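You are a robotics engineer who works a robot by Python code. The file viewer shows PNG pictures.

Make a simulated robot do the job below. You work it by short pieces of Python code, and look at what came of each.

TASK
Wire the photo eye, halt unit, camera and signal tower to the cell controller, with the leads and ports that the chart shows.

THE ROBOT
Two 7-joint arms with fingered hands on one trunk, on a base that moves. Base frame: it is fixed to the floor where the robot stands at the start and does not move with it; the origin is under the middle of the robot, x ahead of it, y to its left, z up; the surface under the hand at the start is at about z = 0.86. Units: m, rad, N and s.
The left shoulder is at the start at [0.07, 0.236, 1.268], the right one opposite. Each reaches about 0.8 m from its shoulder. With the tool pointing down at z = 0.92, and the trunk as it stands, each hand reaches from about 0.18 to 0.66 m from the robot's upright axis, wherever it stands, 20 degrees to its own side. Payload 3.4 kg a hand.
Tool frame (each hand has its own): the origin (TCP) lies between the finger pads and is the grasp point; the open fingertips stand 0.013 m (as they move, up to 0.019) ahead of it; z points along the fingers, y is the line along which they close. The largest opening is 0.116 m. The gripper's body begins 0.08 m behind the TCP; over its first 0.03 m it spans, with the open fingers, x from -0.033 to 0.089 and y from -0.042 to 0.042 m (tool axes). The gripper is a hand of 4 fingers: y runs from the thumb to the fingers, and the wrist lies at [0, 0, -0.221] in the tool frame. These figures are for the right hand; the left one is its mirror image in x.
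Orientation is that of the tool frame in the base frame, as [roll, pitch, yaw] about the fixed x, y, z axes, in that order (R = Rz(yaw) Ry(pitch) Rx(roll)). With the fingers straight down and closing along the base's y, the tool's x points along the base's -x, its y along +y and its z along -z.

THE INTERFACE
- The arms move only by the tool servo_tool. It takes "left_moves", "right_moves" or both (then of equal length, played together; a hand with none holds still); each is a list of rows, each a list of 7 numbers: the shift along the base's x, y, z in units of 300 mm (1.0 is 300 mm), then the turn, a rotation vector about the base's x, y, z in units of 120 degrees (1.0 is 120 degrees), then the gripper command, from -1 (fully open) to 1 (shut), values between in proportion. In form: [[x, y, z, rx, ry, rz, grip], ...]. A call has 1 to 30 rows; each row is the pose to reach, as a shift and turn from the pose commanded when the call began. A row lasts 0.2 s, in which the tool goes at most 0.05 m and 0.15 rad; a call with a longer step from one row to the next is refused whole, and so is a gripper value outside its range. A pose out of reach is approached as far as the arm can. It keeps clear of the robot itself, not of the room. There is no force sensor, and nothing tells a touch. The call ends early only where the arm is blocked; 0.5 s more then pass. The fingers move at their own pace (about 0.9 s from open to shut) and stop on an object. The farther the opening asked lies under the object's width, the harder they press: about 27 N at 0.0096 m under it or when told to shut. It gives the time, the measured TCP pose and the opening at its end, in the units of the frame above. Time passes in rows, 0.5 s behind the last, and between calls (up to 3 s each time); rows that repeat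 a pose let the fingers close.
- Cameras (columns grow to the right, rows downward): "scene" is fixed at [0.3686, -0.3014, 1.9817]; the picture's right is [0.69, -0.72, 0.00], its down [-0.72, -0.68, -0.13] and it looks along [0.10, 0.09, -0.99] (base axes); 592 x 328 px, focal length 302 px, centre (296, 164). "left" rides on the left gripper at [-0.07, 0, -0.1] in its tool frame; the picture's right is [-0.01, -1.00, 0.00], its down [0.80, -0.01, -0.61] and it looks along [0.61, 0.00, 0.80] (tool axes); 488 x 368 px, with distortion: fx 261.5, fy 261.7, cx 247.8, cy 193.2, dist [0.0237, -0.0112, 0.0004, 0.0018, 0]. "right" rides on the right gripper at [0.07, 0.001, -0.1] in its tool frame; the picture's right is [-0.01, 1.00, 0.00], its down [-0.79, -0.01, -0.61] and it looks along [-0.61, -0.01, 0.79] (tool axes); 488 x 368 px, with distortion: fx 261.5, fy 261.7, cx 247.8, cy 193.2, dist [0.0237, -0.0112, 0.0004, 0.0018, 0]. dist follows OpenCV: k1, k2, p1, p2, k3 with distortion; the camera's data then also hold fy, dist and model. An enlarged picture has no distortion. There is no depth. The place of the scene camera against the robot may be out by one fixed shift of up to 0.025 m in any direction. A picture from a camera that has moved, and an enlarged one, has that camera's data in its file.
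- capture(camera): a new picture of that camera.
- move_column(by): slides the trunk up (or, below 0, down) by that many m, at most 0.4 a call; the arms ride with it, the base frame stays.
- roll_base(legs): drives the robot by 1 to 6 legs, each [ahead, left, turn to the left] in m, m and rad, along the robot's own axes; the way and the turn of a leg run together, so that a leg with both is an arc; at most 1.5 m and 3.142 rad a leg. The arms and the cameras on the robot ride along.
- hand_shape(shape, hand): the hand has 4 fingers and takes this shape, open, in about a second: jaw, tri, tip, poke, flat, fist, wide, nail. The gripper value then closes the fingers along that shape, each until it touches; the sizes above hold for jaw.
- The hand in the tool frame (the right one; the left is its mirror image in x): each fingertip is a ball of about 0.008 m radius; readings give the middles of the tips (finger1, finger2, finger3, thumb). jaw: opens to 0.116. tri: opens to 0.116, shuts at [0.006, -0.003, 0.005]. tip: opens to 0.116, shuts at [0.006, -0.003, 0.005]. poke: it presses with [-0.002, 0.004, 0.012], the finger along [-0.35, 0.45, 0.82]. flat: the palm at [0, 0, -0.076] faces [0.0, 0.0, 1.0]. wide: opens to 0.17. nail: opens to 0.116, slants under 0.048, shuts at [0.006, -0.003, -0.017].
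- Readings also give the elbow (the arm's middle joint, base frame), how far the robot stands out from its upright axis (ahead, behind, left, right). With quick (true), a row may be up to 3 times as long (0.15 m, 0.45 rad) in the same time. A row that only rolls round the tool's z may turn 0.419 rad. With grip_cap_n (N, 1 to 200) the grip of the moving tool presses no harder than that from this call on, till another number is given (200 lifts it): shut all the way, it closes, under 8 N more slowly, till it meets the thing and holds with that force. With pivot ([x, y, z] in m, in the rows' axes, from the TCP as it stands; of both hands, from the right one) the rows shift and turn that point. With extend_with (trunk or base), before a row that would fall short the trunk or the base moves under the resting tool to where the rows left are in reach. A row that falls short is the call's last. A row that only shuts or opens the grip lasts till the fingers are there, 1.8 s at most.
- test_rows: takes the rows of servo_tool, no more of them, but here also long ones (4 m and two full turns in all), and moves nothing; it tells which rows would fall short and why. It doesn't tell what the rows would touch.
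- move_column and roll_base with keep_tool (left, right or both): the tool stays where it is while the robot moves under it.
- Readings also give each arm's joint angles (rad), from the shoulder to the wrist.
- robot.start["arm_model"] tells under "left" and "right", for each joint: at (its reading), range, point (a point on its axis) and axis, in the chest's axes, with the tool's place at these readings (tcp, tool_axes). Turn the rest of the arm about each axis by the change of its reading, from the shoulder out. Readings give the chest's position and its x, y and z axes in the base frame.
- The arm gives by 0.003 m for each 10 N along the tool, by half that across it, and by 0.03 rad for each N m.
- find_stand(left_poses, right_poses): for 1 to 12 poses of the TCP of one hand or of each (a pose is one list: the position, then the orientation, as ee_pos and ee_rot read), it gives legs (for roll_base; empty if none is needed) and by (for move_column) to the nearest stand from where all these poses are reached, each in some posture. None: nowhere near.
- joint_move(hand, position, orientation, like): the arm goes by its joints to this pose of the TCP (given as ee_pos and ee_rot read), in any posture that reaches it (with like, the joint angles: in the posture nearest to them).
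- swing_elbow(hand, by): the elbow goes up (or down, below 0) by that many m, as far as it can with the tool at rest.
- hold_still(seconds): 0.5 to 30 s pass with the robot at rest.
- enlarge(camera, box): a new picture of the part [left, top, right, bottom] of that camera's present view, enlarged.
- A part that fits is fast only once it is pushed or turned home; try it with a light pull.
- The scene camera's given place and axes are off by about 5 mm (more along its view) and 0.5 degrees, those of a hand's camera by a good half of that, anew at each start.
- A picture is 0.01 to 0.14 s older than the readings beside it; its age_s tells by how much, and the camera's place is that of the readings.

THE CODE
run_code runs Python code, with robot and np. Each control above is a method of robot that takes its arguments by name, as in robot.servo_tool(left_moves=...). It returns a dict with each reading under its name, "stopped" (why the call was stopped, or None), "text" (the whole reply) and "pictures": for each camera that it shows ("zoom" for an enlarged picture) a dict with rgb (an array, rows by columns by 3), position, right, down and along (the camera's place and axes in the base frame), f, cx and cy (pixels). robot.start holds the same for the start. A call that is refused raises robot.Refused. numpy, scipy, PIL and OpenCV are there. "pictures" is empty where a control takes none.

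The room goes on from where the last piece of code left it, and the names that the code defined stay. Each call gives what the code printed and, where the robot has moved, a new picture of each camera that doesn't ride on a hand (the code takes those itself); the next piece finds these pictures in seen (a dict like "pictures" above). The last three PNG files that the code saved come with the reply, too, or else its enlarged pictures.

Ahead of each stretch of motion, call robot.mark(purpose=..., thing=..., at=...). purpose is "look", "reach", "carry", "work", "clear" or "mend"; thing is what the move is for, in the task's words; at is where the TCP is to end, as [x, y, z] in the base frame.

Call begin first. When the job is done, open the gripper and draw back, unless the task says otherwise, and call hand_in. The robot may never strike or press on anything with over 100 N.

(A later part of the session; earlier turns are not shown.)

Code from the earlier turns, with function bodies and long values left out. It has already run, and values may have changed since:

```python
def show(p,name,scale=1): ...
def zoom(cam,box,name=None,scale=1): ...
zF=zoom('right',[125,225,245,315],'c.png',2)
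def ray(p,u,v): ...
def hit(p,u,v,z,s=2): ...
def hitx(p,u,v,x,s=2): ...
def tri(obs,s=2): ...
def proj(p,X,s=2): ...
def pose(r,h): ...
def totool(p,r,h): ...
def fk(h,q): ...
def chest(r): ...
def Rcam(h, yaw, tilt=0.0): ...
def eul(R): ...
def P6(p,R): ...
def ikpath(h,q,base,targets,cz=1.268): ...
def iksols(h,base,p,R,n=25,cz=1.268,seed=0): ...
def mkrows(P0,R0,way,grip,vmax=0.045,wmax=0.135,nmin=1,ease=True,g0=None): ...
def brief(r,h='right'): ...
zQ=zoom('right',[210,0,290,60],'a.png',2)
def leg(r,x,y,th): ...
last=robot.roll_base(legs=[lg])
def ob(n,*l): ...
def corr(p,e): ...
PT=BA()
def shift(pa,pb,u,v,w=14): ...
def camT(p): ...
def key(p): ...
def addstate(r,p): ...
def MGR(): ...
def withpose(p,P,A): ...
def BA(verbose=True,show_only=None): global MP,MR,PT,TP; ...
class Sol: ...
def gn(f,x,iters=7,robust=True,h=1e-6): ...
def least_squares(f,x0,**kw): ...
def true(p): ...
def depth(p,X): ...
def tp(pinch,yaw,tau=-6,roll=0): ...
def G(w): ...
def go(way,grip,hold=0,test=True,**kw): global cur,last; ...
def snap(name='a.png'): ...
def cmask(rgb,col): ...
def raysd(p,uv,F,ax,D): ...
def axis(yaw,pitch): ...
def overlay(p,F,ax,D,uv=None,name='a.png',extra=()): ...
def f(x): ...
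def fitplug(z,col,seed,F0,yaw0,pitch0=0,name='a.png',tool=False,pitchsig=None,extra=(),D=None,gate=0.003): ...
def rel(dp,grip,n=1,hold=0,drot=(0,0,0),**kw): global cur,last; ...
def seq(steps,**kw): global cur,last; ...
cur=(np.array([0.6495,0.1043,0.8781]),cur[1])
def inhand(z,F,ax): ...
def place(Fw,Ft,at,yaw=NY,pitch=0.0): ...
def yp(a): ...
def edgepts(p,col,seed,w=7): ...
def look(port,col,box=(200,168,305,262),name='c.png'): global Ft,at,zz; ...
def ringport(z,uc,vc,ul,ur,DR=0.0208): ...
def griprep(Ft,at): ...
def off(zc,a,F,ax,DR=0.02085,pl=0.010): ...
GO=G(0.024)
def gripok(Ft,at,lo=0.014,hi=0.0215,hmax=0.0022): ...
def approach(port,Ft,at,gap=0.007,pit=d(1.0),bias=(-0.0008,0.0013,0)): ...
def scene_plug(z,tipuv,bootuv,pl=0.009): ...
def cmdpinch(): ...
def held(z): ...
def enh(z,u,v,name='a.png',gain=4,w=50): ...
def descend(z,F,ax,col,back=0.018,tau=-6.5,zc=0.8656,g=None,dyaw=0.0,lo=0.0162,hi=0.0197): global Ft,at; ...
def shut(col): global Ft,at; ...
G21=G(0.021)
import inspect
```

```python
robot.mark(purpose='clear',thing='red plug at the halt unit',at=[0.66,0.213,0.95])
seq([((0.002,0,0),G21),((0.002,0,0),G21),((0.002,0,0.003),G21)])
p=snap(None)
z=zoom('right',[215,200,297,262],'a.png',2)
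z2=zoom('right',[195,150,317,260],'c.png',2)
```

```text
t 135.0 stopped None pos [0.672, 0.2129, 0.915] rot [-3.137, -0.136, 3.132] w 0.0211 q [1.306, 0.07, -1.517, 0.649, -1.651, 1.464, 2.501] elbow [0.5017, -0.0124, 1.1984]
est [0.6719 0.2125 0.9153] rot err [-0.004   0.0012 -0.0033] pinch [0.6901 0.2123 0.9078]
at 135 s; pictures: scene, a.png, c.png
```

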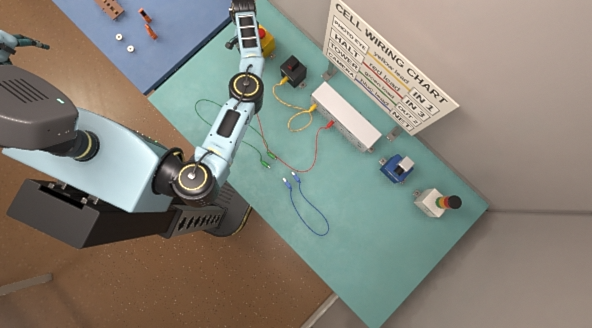

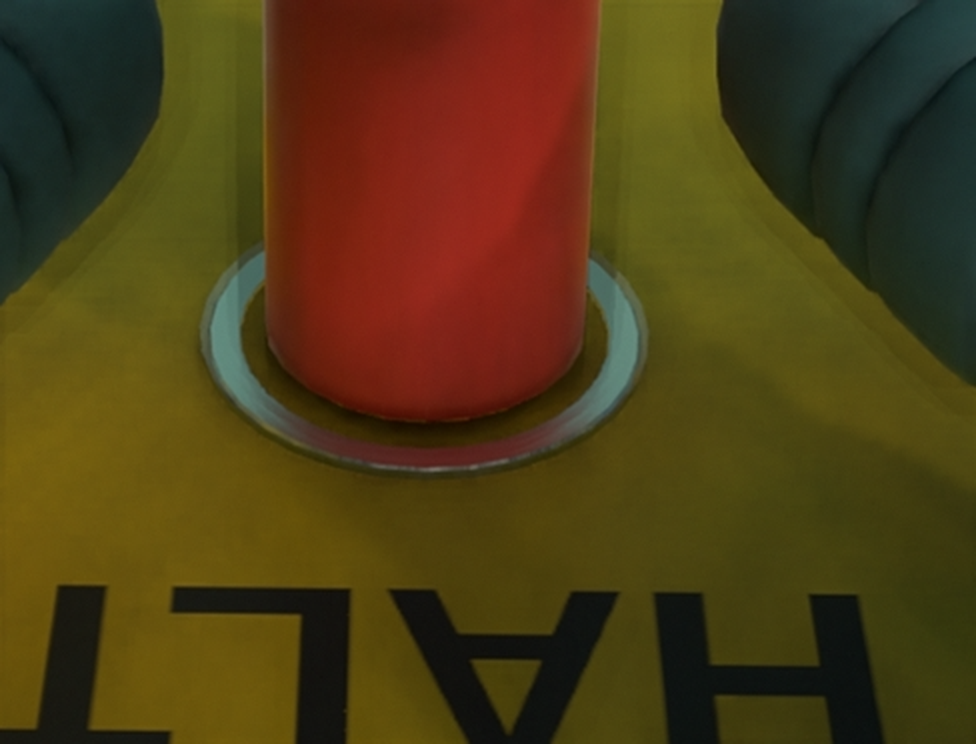

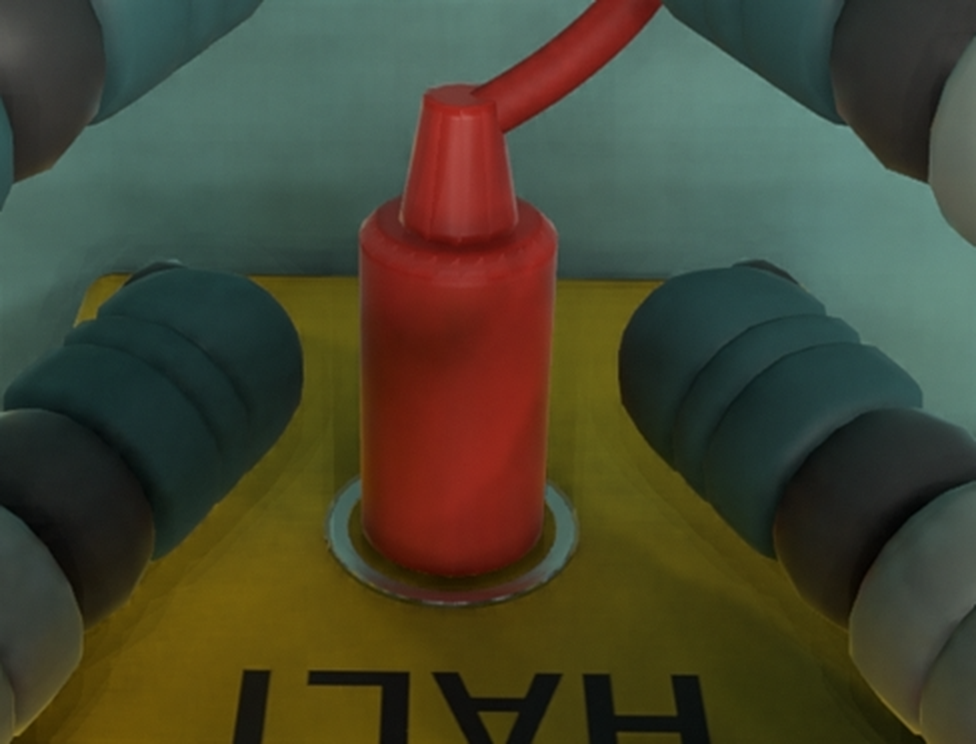

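```python
L=[]
for k,v in list(globals().items()):
    if isinstance(v,dict) and 'rgb' in v:
        L.append((k,v['rgb'].shape,np.round(v['position'],3),np.round(v['along'],2),round(v['f'])))
for l in L: print(l)
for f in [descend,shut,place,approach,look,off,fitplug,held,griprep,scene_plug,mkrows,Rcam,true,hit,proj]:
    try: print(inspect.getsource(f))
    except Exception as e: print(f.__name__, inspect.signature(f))
```

```text
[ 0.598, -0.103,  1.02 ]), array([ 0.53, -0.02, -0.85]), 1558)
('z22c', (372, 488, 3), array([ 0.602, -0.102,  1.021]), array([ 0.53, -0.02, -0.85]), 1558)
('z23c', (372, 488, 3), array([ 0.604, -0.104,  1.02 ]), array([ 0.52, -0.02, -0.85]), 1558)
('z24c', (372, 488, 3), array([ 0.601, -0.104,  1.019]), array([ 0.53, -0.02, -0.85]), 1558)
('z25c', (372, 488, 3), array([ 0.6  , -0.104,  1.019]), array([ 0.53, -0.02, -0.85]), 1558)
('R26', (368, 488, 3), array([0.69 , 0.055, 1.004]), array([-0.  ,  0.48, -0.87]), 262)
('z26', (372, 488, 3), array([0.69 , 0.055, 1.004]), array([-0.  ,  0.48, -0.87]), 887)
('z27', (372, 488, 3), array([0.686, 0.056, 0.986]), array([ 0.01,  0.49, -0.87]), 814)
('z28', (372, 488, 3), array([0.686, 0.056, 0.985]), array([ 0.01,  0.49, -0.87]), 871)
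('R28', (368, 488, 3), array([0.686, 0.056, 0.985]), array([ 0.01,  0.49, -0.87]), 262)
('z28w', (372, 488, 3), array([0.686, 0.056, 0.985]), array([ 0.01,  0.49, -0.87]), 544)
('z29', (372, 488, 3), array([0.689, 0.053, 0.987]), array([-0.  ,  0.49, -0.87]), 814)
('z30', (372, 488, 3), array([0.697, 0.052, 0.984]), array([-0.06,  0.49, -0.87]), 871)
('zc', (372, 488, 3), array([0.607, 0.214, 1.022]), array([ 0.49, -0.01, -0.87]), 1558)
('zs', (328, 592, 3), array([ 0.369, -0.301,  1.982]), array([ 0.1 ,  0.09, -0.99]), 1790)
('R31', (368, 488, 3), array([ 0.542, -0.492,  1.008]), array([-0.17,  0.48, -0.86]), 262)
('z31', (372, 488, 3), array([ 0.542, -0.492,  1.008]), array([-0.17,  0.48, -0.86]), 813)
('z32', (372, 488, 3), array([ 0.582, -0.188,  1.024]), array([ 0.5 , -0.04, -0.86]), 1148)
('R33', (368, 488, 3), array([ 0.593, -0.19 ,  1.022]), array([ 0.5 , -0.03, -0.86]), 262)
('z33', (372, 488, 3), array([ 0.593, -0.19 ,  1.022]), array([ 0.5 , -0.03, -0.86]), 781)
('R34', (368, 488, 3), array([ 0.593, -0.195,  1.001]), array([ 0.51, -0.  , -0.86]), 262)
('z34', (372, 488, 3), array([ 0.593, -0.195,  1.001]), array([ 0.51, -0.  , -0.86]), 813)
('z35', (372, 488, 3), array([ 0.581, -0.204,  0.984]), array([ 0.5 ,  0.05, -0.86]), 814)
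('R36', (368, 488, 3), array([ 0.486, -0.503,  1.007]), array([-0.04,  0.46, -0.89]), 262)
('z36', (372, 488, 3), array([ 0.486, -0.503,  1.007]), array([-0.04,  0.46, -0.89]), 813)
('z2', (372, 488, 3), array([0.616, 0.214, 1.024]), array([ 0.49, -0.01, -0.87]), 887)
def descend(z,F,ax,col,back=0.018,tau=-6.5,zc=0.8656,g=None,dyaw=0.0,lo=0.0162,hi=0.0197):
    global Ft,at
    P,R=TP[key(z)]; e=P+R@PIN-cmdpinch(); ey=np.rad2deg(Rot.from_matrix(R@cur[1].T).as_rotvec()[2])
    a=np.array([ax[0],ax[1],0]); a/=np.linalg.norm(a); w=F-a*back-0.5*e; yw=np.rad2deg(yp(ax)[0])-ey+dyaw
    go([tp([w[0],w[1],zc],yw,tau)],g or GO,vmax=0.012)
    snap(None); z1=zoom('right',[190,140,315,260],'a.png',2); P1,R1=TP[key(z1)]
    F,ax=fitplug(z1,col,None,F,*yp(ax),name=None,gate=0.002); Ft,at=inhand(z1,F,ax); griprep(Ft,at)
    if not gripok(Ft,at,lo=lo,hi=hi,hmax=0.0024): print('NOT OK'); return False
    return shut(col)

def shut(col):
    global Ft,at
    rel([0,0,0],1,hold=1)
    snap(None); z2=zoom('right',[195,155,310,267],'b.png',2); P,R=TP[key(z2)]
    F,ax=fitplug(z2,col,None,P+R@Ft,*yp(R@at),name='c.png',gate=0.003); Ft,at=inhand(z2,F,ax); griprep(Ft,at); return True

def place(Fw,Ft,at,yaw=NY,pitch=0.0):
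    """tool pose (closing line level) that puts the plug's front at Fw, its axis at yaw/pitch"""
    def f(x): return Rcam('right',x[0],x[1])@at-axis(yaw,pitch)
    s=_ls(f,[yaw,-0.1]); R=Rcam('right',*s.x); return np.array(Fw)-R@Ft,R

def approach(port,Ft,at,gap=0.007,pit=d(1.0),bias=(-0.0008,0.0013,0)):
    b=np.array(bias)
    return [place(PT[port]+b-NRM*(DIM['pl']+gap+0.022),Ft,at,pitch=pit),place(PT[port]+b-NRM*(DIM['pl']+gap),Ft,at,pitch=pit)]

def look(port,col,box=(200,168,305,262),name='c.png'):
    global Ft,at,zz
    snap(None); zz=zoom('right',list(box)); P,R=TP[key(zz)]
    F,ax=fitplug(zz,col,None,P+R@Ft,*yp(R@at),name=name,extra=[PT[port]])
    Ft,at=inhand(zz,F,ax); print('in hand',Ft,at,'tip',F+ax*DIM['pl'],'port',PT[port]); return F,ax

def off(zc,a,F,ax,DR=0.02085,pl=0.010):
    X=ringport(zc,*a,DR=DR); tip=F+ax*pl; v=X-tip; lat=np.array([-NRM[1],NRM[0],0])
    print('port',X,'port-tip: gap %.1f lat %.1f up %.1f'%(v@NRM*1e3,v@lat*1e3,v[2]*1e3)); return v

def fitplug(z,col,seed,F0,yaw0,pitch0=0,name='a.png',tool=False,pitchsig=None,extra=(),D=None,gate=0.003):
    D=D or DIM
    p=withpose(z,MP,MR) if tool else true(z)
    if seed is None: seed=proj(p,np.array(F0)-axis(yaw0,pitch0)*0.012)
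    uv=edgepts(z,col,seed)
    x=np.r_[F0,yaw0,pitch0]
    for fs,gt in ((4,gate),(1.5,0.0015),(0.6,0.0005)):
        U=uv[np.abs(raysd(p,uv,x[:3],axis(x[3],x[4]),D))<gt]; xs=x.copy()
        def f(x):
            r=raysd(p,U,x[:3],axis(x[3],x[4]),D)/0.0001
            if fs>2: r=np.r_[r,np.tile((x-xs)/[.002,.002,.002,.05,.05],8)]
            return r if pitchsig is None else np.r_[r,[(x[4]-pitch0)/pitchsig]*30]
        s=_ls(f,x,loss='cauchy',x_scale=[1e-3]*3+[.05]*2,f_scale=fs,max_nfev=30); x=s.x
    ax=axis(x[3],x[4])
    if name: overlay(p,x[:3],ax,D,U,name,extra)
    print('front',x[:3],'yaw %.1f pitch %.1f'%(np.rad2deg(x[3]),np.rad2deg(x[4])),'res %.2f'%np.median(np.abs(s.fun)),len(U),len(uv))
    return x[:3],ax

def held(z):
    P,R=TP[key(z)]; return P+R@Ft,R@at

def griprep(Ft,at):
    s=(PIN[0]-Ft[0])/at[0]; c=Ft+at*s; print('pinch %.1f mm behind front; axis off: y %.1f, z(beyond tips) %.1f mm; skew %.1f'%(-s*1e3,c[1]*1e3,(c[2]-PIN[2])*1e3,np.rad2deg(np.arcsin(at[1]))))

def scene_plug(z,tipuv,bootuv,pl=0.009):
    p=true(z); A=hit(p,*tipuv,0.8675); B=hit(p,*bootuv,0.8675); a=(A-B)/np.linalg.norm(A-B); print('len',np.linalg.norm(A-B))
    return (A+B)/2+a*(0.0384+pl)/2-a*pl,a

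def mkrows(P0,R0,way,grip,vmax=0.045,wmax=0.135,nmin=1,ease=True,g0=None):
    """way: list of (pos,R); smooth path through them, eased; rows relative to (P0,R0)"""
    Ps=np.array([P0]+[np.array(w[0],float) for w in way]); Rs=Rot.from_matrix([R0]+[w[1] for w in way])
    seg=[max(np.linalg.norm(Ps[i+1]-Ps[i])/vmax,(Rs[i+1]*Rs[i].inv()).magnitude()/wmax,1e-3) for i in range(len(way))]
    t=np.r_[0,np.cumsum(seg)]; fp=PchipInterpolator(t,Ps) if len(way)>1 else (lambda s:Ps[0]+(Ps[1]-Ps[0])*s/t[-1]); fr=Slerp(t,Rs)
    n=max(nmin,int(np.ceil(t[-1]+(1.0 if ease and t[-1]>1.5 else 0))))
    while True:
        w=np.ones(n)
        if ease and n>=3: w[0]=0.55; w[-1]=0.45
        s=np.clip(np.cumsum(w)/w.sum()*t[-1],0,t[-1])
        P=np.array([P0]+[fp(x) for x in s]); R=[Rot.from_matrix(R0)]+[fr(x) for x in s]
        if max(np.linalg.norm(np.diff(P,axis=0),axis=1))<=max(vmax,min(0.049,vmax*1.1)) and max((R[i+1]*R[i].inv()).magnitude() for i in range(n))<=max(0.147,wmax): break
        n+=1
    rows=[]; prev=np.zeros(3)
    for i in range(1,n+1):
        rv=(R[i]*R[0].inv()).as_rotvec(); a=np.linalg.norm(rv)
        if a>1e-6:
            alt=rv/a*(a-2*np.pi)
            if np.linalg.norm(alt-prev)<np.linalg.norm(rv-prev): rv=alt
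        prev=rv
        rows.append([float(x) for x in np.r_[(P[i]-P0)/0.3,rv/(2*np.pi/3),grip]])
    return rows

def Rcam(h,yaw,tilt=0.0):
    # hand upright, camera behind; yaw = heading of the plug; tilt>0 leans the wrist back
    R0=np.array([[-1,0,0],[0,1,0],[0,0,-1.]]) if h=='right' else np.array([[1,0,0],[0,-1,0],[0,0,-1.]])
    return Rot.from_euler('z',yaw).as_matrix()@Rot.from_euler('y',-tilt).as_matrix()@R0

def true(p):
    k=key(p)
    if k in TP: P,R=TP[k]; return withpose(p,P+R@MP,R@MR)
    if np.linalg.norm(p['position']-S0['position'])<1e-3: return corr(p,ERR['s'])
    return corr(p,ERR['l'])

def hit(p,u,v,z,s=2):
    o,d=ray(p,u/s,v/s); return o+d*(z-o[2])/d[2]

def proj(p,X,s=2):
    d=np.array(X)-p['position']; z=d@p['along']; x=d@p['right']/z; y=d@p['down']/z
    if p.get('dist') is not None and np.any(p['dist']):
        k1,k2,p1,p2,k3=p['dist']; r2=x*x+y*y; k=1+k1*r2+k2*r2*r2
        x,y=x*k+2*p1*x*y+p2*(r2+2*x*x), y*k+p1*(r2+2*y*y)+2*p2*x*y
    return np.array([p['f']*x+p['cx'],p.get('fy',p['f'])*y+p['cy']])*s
at 135 s; pictures: none, as the robot has not moved
```

```python
for nm,X in (('blue',np.array([0.44,-0.225,0.868])),('NET',PT['NET']),('cam',PT['cam'])):
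    out=[]
    for k,*_ in L:
        v=globals()[k]
        try:
            dd=X-v['position']
            if dd@v['along']<=0: continue
            uv=proj(v,X,1); h,w=v['rgb'].shape[:2]
            if 10<uv[0]<w-10 and 10<uv[1]<h-10: out.append((round(v['f']/np.linalg.norm(dd)/1000,2),k,np.round(uv).tolist()))
        except Exception as e: pass
    print(nm,sorted(out,reverse=True)[:8])
print(PT)
zs=zoom('scene',[255,140,335,200],'a.png',2)
zs2=zoom('scene',[340,125,470,225],'b.png',2)
```

```text
blue [(np.float64(5.32), 'zQ', [211.0, 106.0]), (np.float64(5.32), 'q', [226.0, 93.0]), (np.float64(2.05), 'zG', [410.0, 160.0]), (np.float64(2.03), 'zD', [125.0, 203.0]), (np.float64(1.11), 'zH', [293.0, 170.0]), (np.float64(1.09), 'R7', [280.0, 233.0]), (np.float64(0.87), 'R2', [245.0, 17.0]), (np.float64(0.66), 'R1', [301.0, 115.0])]
NET [(np.float64(2.09), 'f_', [455.0, 115.0]), (np.float64(2.08), 'zF', [446.0, 119.0]), (np.float64(1.33), 'c_', [95.0, 154.0]), (np.float64(1.32), 'zC', [89.0, 157.0]), (np.float64(1.26), 'R33', [27.0, 251.0]), (np.float64(1.1), 'zH', [575.0, 40.0]), (np.float64(0.98), 'zI', [326.0, 272.0]), (np.float64(0.92), 'R13', [34.0, 187.0])]
cam [(np.float64(1.99), 'f_', [132.0, 111.0]), (np.float64(1.98), 'zF', [123.0, 117.0]), (np.float64(1.33), 'zL', [436.0, 63.0]), (np.float64(0.87), 'zB', [209.0, 144.0]), (np.float64(0.6), 'R2', [118.0, 91.0]), (np.float64(0.49), 'R1', [156.0, 253.0]), (np.float64(0.49), 'R0', [155.0, 253.0]), (np.float64(0.4), 'L0', [274.0, 184.0])]
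{'G2tip': array([ 0.4567, -0.139 ,  0.8665]), 'G1tip': array([ 0.4161, -0.1439,  0.8664]), 'G2boot': array([ 0.4509, -0.0927,  0.8666]), 'OUT1': array([ 0.6953, -0.2399,  0.905 ]), 'IN3': array([ 0.6963, -0.196 ,  0.905 ]), 'NET': array([ 0.6935, -0.3277,  0.905 ]), 'OUT2': array([ 0.6944, -0.2838,  0.905 ]), 'IN2': array([ 0.6973, -0.152 ,  0.9051]), 'IN1': array([ 0.6983, -0.108 ,  0.9051]), 'halt': array([0.7062, 0.2117, 0.9053]), 'eye': array([0.7024, 0.0425, 0.9036]), 'cam': array([ 0.6892, -0.4774,  0.9061]), 'Ynboot': array([0.6499, 0.1084, 0.8667]), 'Yfboot': array([0.6891, 0.1079, 0.8667]), 'haltc1': array([0.7064, 0.1756, 0.8611]), 'haltc2': array([0.7083, 0.2485, 0.8606]), 'eyetop': array([0.7044, 0.0789, 0.9408]), 'eyebot': array([0.7044, 0.0788, 0.8611]), 'head1': array([0.7199, 0.0309, 0.9798]), 'head2': array([0.7198, 0.0529, 0.9799]), 'B1tip': array([ 0.4222, -0.2069,  0.8723]), 'B2tip': array([ 0.4609, -0.2132,  0.8718]), 'Rftip': array([ 0.5064, -0.3946,  0.8668]), 'Rntip': array([ 0.4704, -0.4086,  0.8668])}
at 135 s; pictures: a.png, b.png
```

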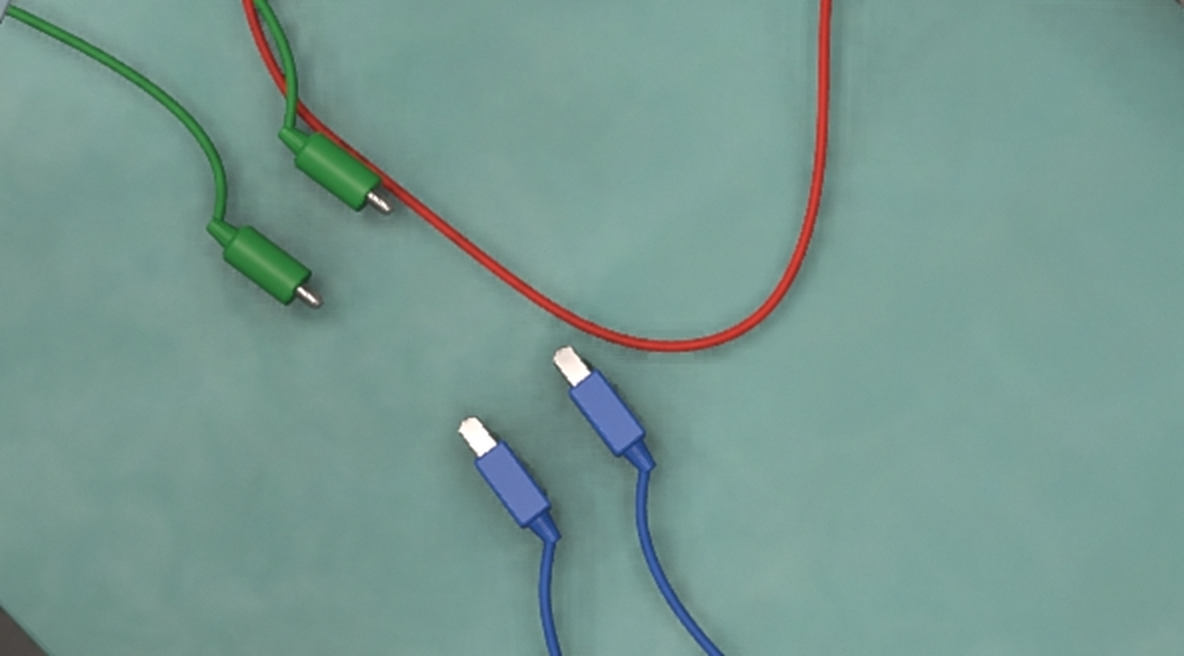

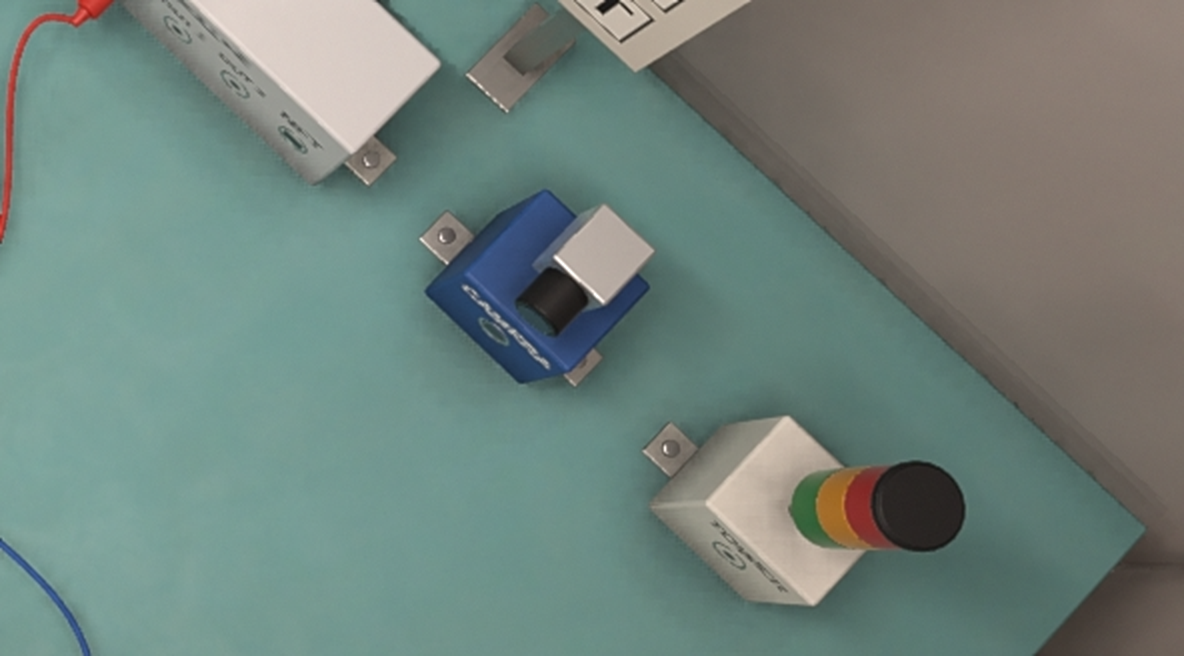

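```python
show(zQ,'a.png',2)
from PIL import Image
im=Image.fromarray(zF['rgb']); a=im.crop((406,85,486,145)).resize((640,480),Image.BICUBIC); b=im.crop((83,85,163,145)).resize((640,480),Image.BICUBIC)
c=Image.new('RGB',(1280,480)); c.paste(a,(0,0)); c.paste(b,(640,0)); c.save('b.png')
print(zQ['position'],zQ['along'],zF['position'],zF['along'])
print(last['right_joint angles'],cur, last['robot x, y, heading'])
```

```text
[ 0.4308 -0.2408  1.1687] [ 0.2278  0.5605 -0.7962] [ 0.3006 -0.2997  1.2329] [ 0.6054 -0.0041 -0.7959]
[1.306, 0.07, -1.517, 0.649, -1.651, 1.464, 2.501] (array([0.6716, 0.2139, 0.9154]), array([[-0.9907,  0.0047, -0.1356],
       [ 0.0047,  1.    ,  0.0006],
       [ 0.1356,  0.    , -0.9908]])) [0.1092, 0.0868, 0.349]
at 135 s; pictures: a.png, b.png
```

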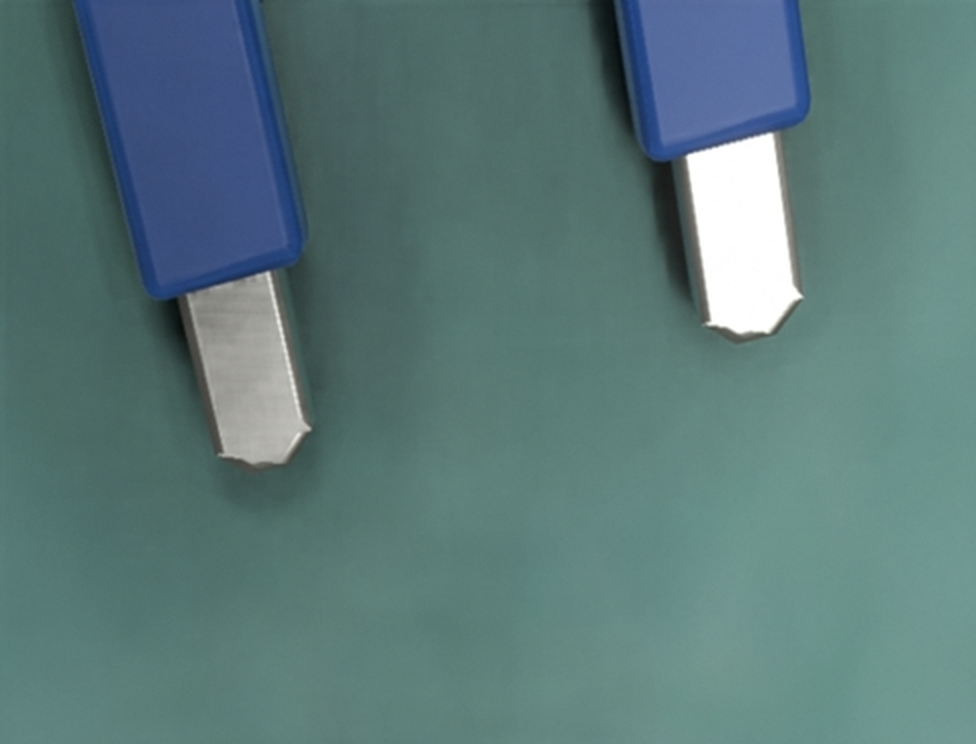

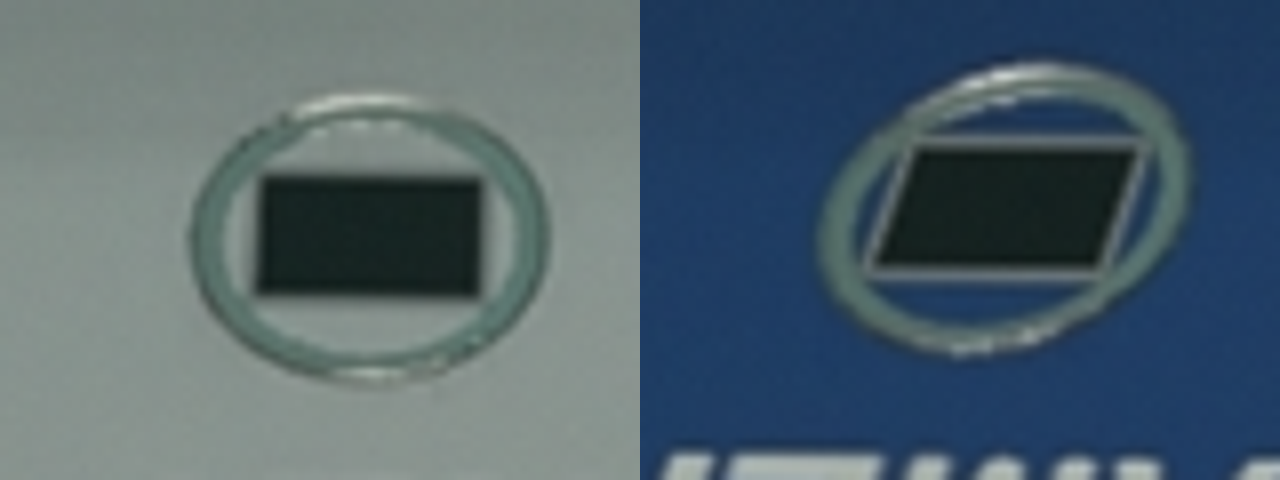

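```python
p=true(zs)
for nm,pts in (('near',[(476,462),(502,442),(551,510),(524,530)]),('far',[(570,390),(597,370),(646,437),(620,458)])):
    C=np.array([hit(p,u,v,0.8755) for u,v in pts]); Ff=(C[0]+C[1])/2; Bk=(C[2]+C[3])/2; a=(Ff-Bk); print(nm,Ff,np.linalg.norm(a),np.rad2deg(np.arctan2(a[1],a[0])),np.linalg.norm(C[0]-C[1]))
    if nm=='near': FBn,aBn=Ff.copy(),a/np.linalg.norm(a)
print([hit(p,u,v,0.862) for u,v in ((530,290),(600,330),(670,346),(740,332))])
pin0=FBn-aBn*0.014
yw=np.rad2deg(np.arctan2(aBn[1],aBn[0]))
way=[(cur[0]+[-0.004,0,0.022],cur[1]),tp([0.655,0.19,0.965],6,-7),tp([0.50,-0.10,0.965],60,-7),tp([pin0[0],pin0[1],0.925],yw,-7),tp([pin0[0],pin0[1],0.897],yw,-7)]
rows=mkrows(cur[0],cur[1],way,GO); print(len(rows)); print(robot.test_rows(right_moves=rows)['text'])
```

```text
near [ 0.4192 -0.2204  0.8755] 0.02791912060742094 79.32207028441843 0.010937168088586547
far [ 0.4584 -0.2266  0.8755] 0.028065874734413826 79.8353337796205 0.011269742715061756
[array([ 0.4691, -0.191 ,  0.862 ]), array([ 0.4756, -0.2177,  0.862 ]), array([ 0.488 , -0.2387,  0.862 ]), array([ 0.5079, -0.2526,  0.862 ])]
17
right hand would fall short: row 13, 14, 15, 16 (row 13: joint 4 at its end (1 is at the shoulder); short by 0.013 m and 0.017 rad; another posture of the arm reaches the last pose; with extend_with the robot looks for a place from which the rows are in reach)
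right fingertips at the last pose, as now bent (base frame): [[0.391, -0.268, 0.902], [0.397, -0.231, 0.897], [0.436, -0.239, 0.897], [0.428, -0.276, 0.902]]
at 135 s; pictures: scene
```

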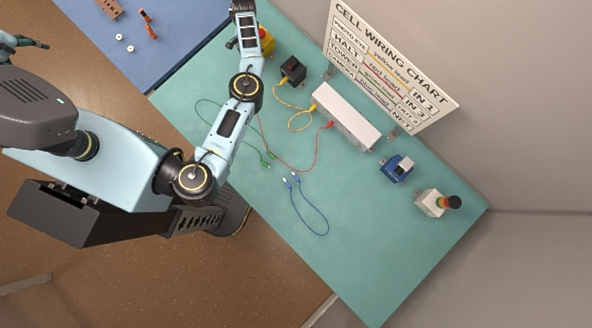

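```python
print(last['chest position'],last['trunk travel left (down, up)'])
for zmid,zend in ((0.94,0.895),(0.925,0.89)):
    way=[(cur[0]+[-0.004,0,0.022],cur[1]),tp([0.655,0.19,0.96],6,-7),tp([0.52,-0.12,zmid],60,-7),tp([pin0[0]+0.01,pin0[1]+0.01,zend+0.008],yw,-7),tp([pin0[0],pin0[1],zend],yw,-7),tp([pin0[0]-0.018,pin0[1],0.885],yw,-7),tp([pin0[0]-0.018,pin0[1],0.866],yw,-7)]
    rows=mkrows(cur[0],cur[1],way,GO); print(len(rows)); print(robot.test_rows(right_moves=rows)['text'])
```

```text
[0.112, 0.0882, 1.2691] [-0.774, 0.166]
15
every row is in reach
right fingertips at the last pose, as now bent (base frame): [[0.373, -0.268, 0.871], [0.379, -0.231, 0.866], [0.418, -0.239, 0.866], [0.41, -0.276, 0.871]]
15
every row is in reach
right fingertips at the last pose, as now bent (base frame): [[0.373, -0.268, 0.871], [0.379, -0.231, 0.866], [0.418, -0.239, 0.866], [0.41, -0.276, 0.871]]
at 135 s; pictures: scene
```

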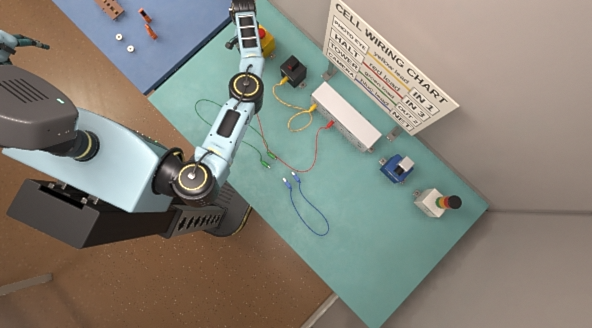

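```python
robot.mark(purpose='reach',thing='blue lead, first plug',at=[float(v) for v in tp([pin0[0],pin0[1],0.875],yw,-7)[0]])
way=[(cur[0]+[-0.004,0,0.022],cur[1]),tp([0.655,0.19,0.96],6,-7),tp([0.52,-0.12,0.94],60,-7),tp([pin0[0]+0.01,pin0[1]+0.01,0.903],yw,-7),tp([pin0[0],pin0[1],0.893],yw,-7)]
go(way,GO)
pB=snap('a.png'); zB1=zoom('right',[190,110,330,240],'b.png',2)
```

```text
t 139.1 stopped None pos [0.4135, -0.2535, 0.8962] rot [-3.137, -0.119, -1.763] w 0.0242 q [1.093, 2.087, -1.92, 2.452, -2.147, 1.021, 1.079] elbow [0.2414, -0.3856, 1.3116]
14 rows; want [ 0.4132 -0.2521  0.9003]
est [ 0.4137 -0.2524  0.8962] rot err [ 0.0003 -0.0055 -0.0051] pinch [ 0.4173 -0.2345  0.889 ]
at 139 s; pictures: scene, a.png, b.png
```

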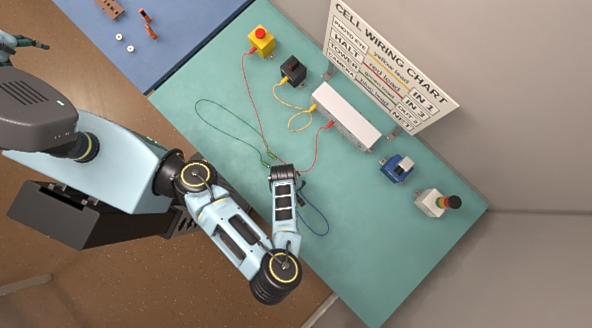

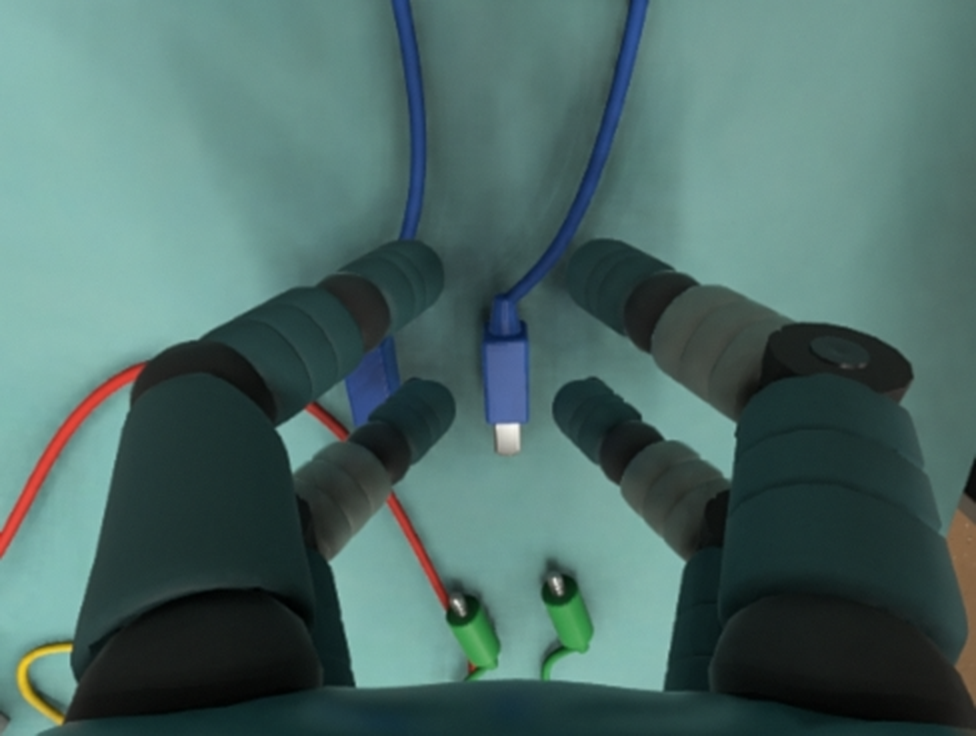

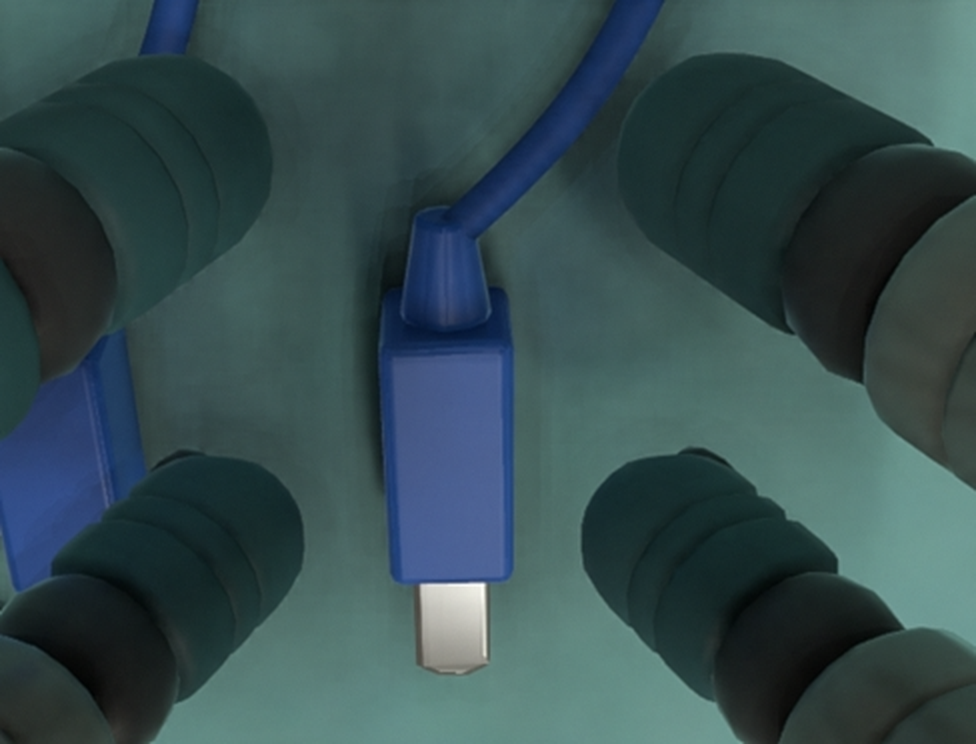

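```python
p=true(zB1)
def box_sd(X,hs,r):
    q=np.abs(X)-(np.array(hs)-r); return np.linalg.norm(np.maximum(q,0),axis=-1)+np.minimum(q.max(-1),0)-r
b1=hit(p,385,289,0.8605); b2=hit(p,508,288,0.8605); print(b1,b2,np.linalg.norm(b1-b2))
for zt in (0.872,0.874,0.876,0.878):
    t=[hit(p,u,v,zt) for u,v in ((380,345),(513,343),(391,582),(513,581))]
    print(zt,np.round((t[0]+t[1])/2,4),np.round((t[2]+t[3])/2,4),'w',np.linalg.norm(t[0]-t[1]).round(4),np.linalg.norm(t[2]-t[3]).round(4),'L',np.linalg.norm((t[0]+t[1]-t[2]-t[3])/2).round(4))
z=zoom('right',[225,140,285,235],'a.png',2)
print(last['right_fingertips'],last['chest position'])
```

```text
[ 0.4205 -0.248   0.8605] [ 0.4081 -0.2457  0.8605] 0.012567606564333766
0.872 [ 0.4145 -0.2461  0.872 ] [ 0.4191 -0.2189  0.872 ] w 0.0127 0.0128 L 0.0276
0.874 [ 0.4144 -0.247   0.874 ] [ 0.4189 -0.2202  0.874 ] w 0.0126 0.0126 L 0.0272
0.876 [ 0.4142 -0.248   0.876 ] [ 0.4187 -0.2216  0.876 ] w 0.0124 0.0124 L 0.0267
0.878 [ 0.414  -0.2489  0.878 ] [ 0.4184 -0.223   0.878 ] w 0.0122 0.0122 L 0.0263
[[0.0188, 0.021, 0.004], [-0.0186, 0.0194, 0.0046], [-0.019, -0.0199, 0.0049], [0.0192, -0.0219, 0.0048]] [0.1094, 0.087, 1.2686]
at 139 s; pictures: a.png
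```

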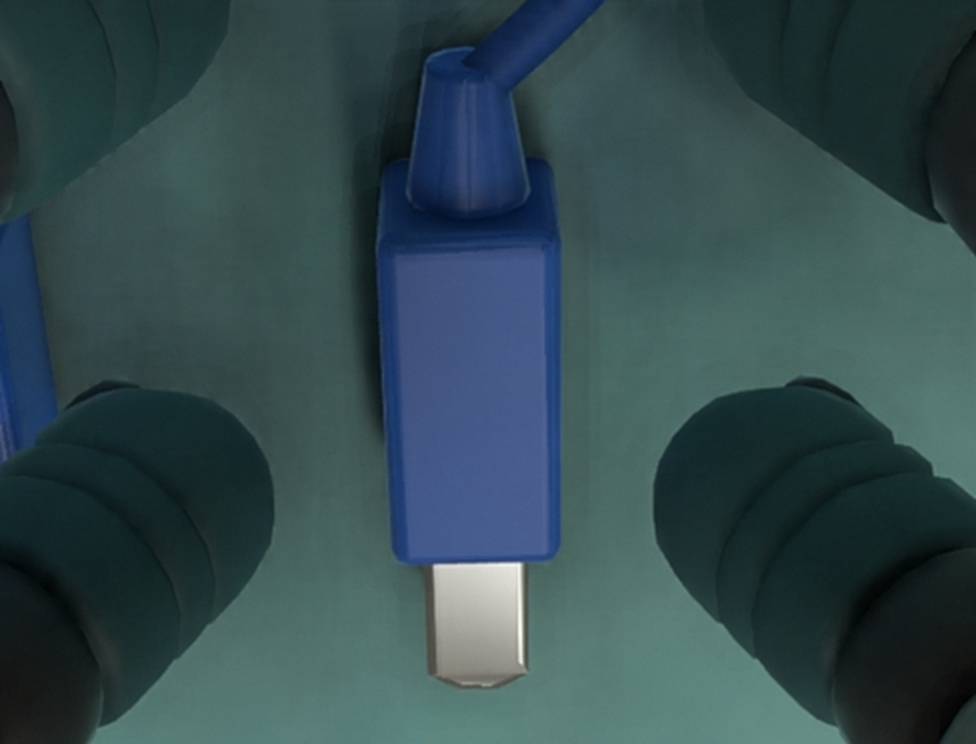

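```python
aB=np.array([0.167,0.986,0]); lB=np.array([-0.986,0.167,0]); FB=np.array([0.4188,-0.2209,0.868])
robot.mark(purpose='work',thing='lay the blue plug on its wide side',at=[0.392,-0.249,0.890])
dp=lB*0.003+np.array([0,0,-0.0158])
seq([(dp*0.55,GO),(dp,GO)])
snap(None); zB2=zoom('right',[190,110,330,240],'b.png',2)
P,R=TP[key(zB2)]; f3=P+R@np.array(last['right_fingertips'][2]); print('finger rel pivot',((f3-FB)@lB-0.00625)*1e3,(f3[2]-0.86)*1e3,'along',(f3-FB)@aB*1e3)
```

```text
t 140.0 stopped None pos [0.4093, -0.2515, 0.883] rot [-3.137, -0.119, -1.763] w 0.0242 q [1.08, 2.051, -1.965, 2.431, -2.201, 0.986, 1.122] elbow [0.2522, -0.3856, 1.31]
est [ 0.4095 -0.2508  0.8827] rot err [ 0.0019 -0.0057 -0.0047] pinch [ 0.413  -0.2328  0.8755]
finger rel pivot -22.46294801808766 15.720931714299113 along -13.18738615920845
at 140 s; pictures: scene, b.png
```

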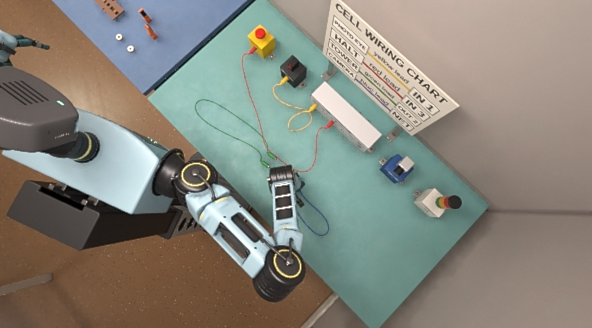

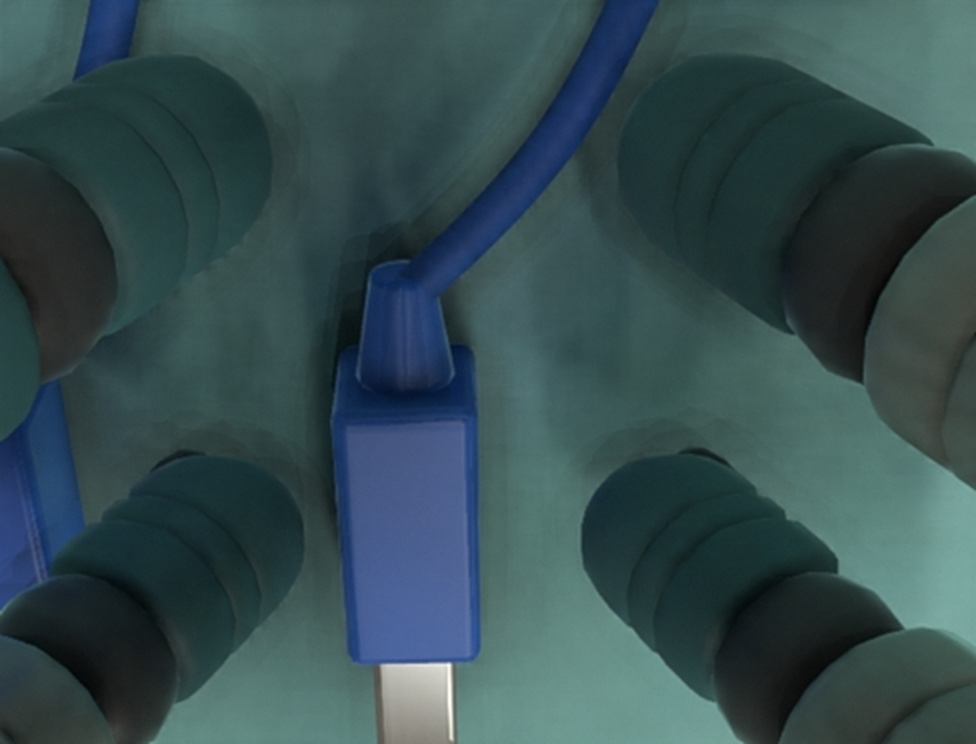

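```python
Z=np.array([0,0,1.])
seq([((lB*a+Z*b)*1e-3,GO) for a,b in ((1.0,-2.7),(3.5,-2.4),(8.5,3.0),(15,7.0),(21,8.3),(23,8.5))])
snap('a.png'); zB3=zoom('right',[190,110,330,240],'b.png',2)
```

```text
t 141.6 stopped None pos [0.3885, -0.2489, 0.8917] rot [-3.135, -0.121, -1.763] w 0.0242 q [1.051, 2.124, -1.977, 2.505, -2.246, 0.974, 1.133] elbow [0.2365, -0.378, 1.3207]
est [ 0.3891 -0.2484  0.8913] rot err [ 0.001  -0.0067 -0.0052] pinch [ 0.3926 -0.2304  0.8841]
at 142 s; pictures: scene, a.png, b.png
```

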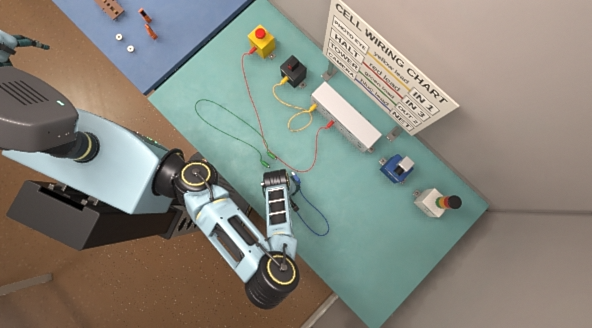

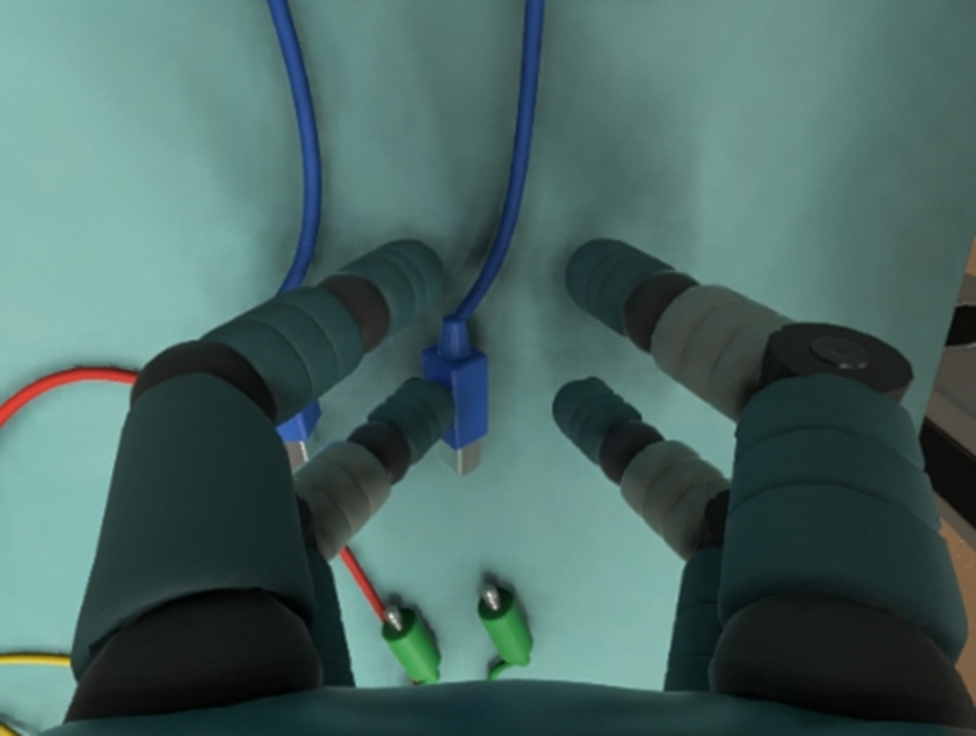

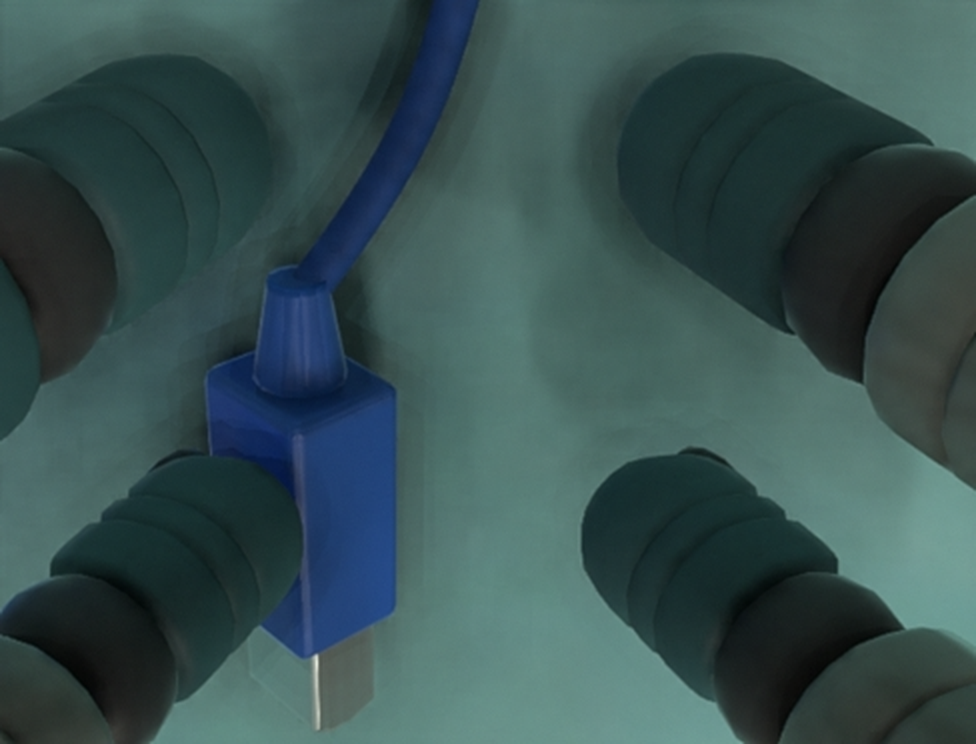

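```python
snap(None); zB3=zoom('right',[200,145,280,245],'b.png',2)
P,R=TP[key(zB3)]; f3=P+R@np.array(last['right_fingertips'][2]); print('finger rel pivot',((f3-FB)@lB-0.00625)*1e3,(f3[2]-0.86)*1e3,'along',(f3-FB)@aB*1e3)
```

```text
est [ 0.3891 -0.2484  0.8913] rot err [ 0.001  -0.0067 -0.0052] pinch [ 0.3926 -0.2304  0.8841]
finger rel pivot -1.886018401813857 24.316777696709924 along -14.253331195328206
at 142 s; pictures: b.png
```

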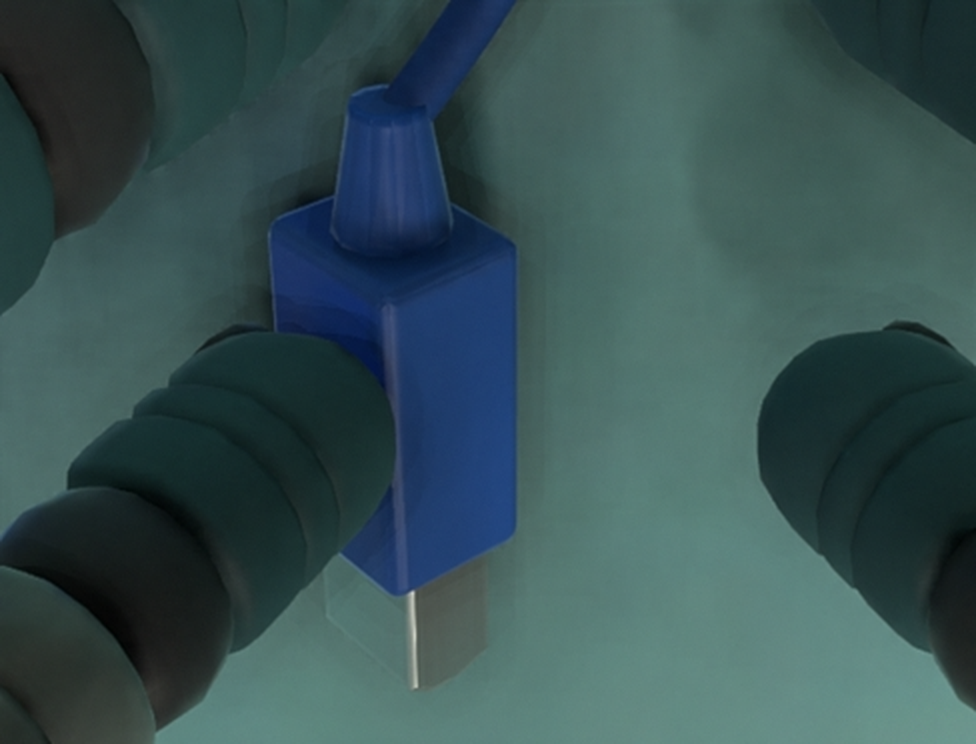

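```python
seq([((lB*a+Z*b)*1e-3,GO) for a,b in ((3.5,-0.6),(7,-1.8))])
snap(None); zB4=zoom('right',[190,110,330,240],'b.png',2)
```

```text
t 141.8 stopped None pos [0.3884, -0.249, 0.8917] rot [-3.135, -0.12, -1.765] w 0.0242 q [1.049, 2.124, -1.977, 2.505, -2.246, 0.974, 1.133] elbow [0.2365, -0.378, 1.3207]
est [ 0.389  -0.2485  0.8913] rot err [ 0.0014 -0.0066 -0.0064] pinch [ 0.3926 -0.2305  0.8841]
at 142 s; pictures: scene, b.png
```

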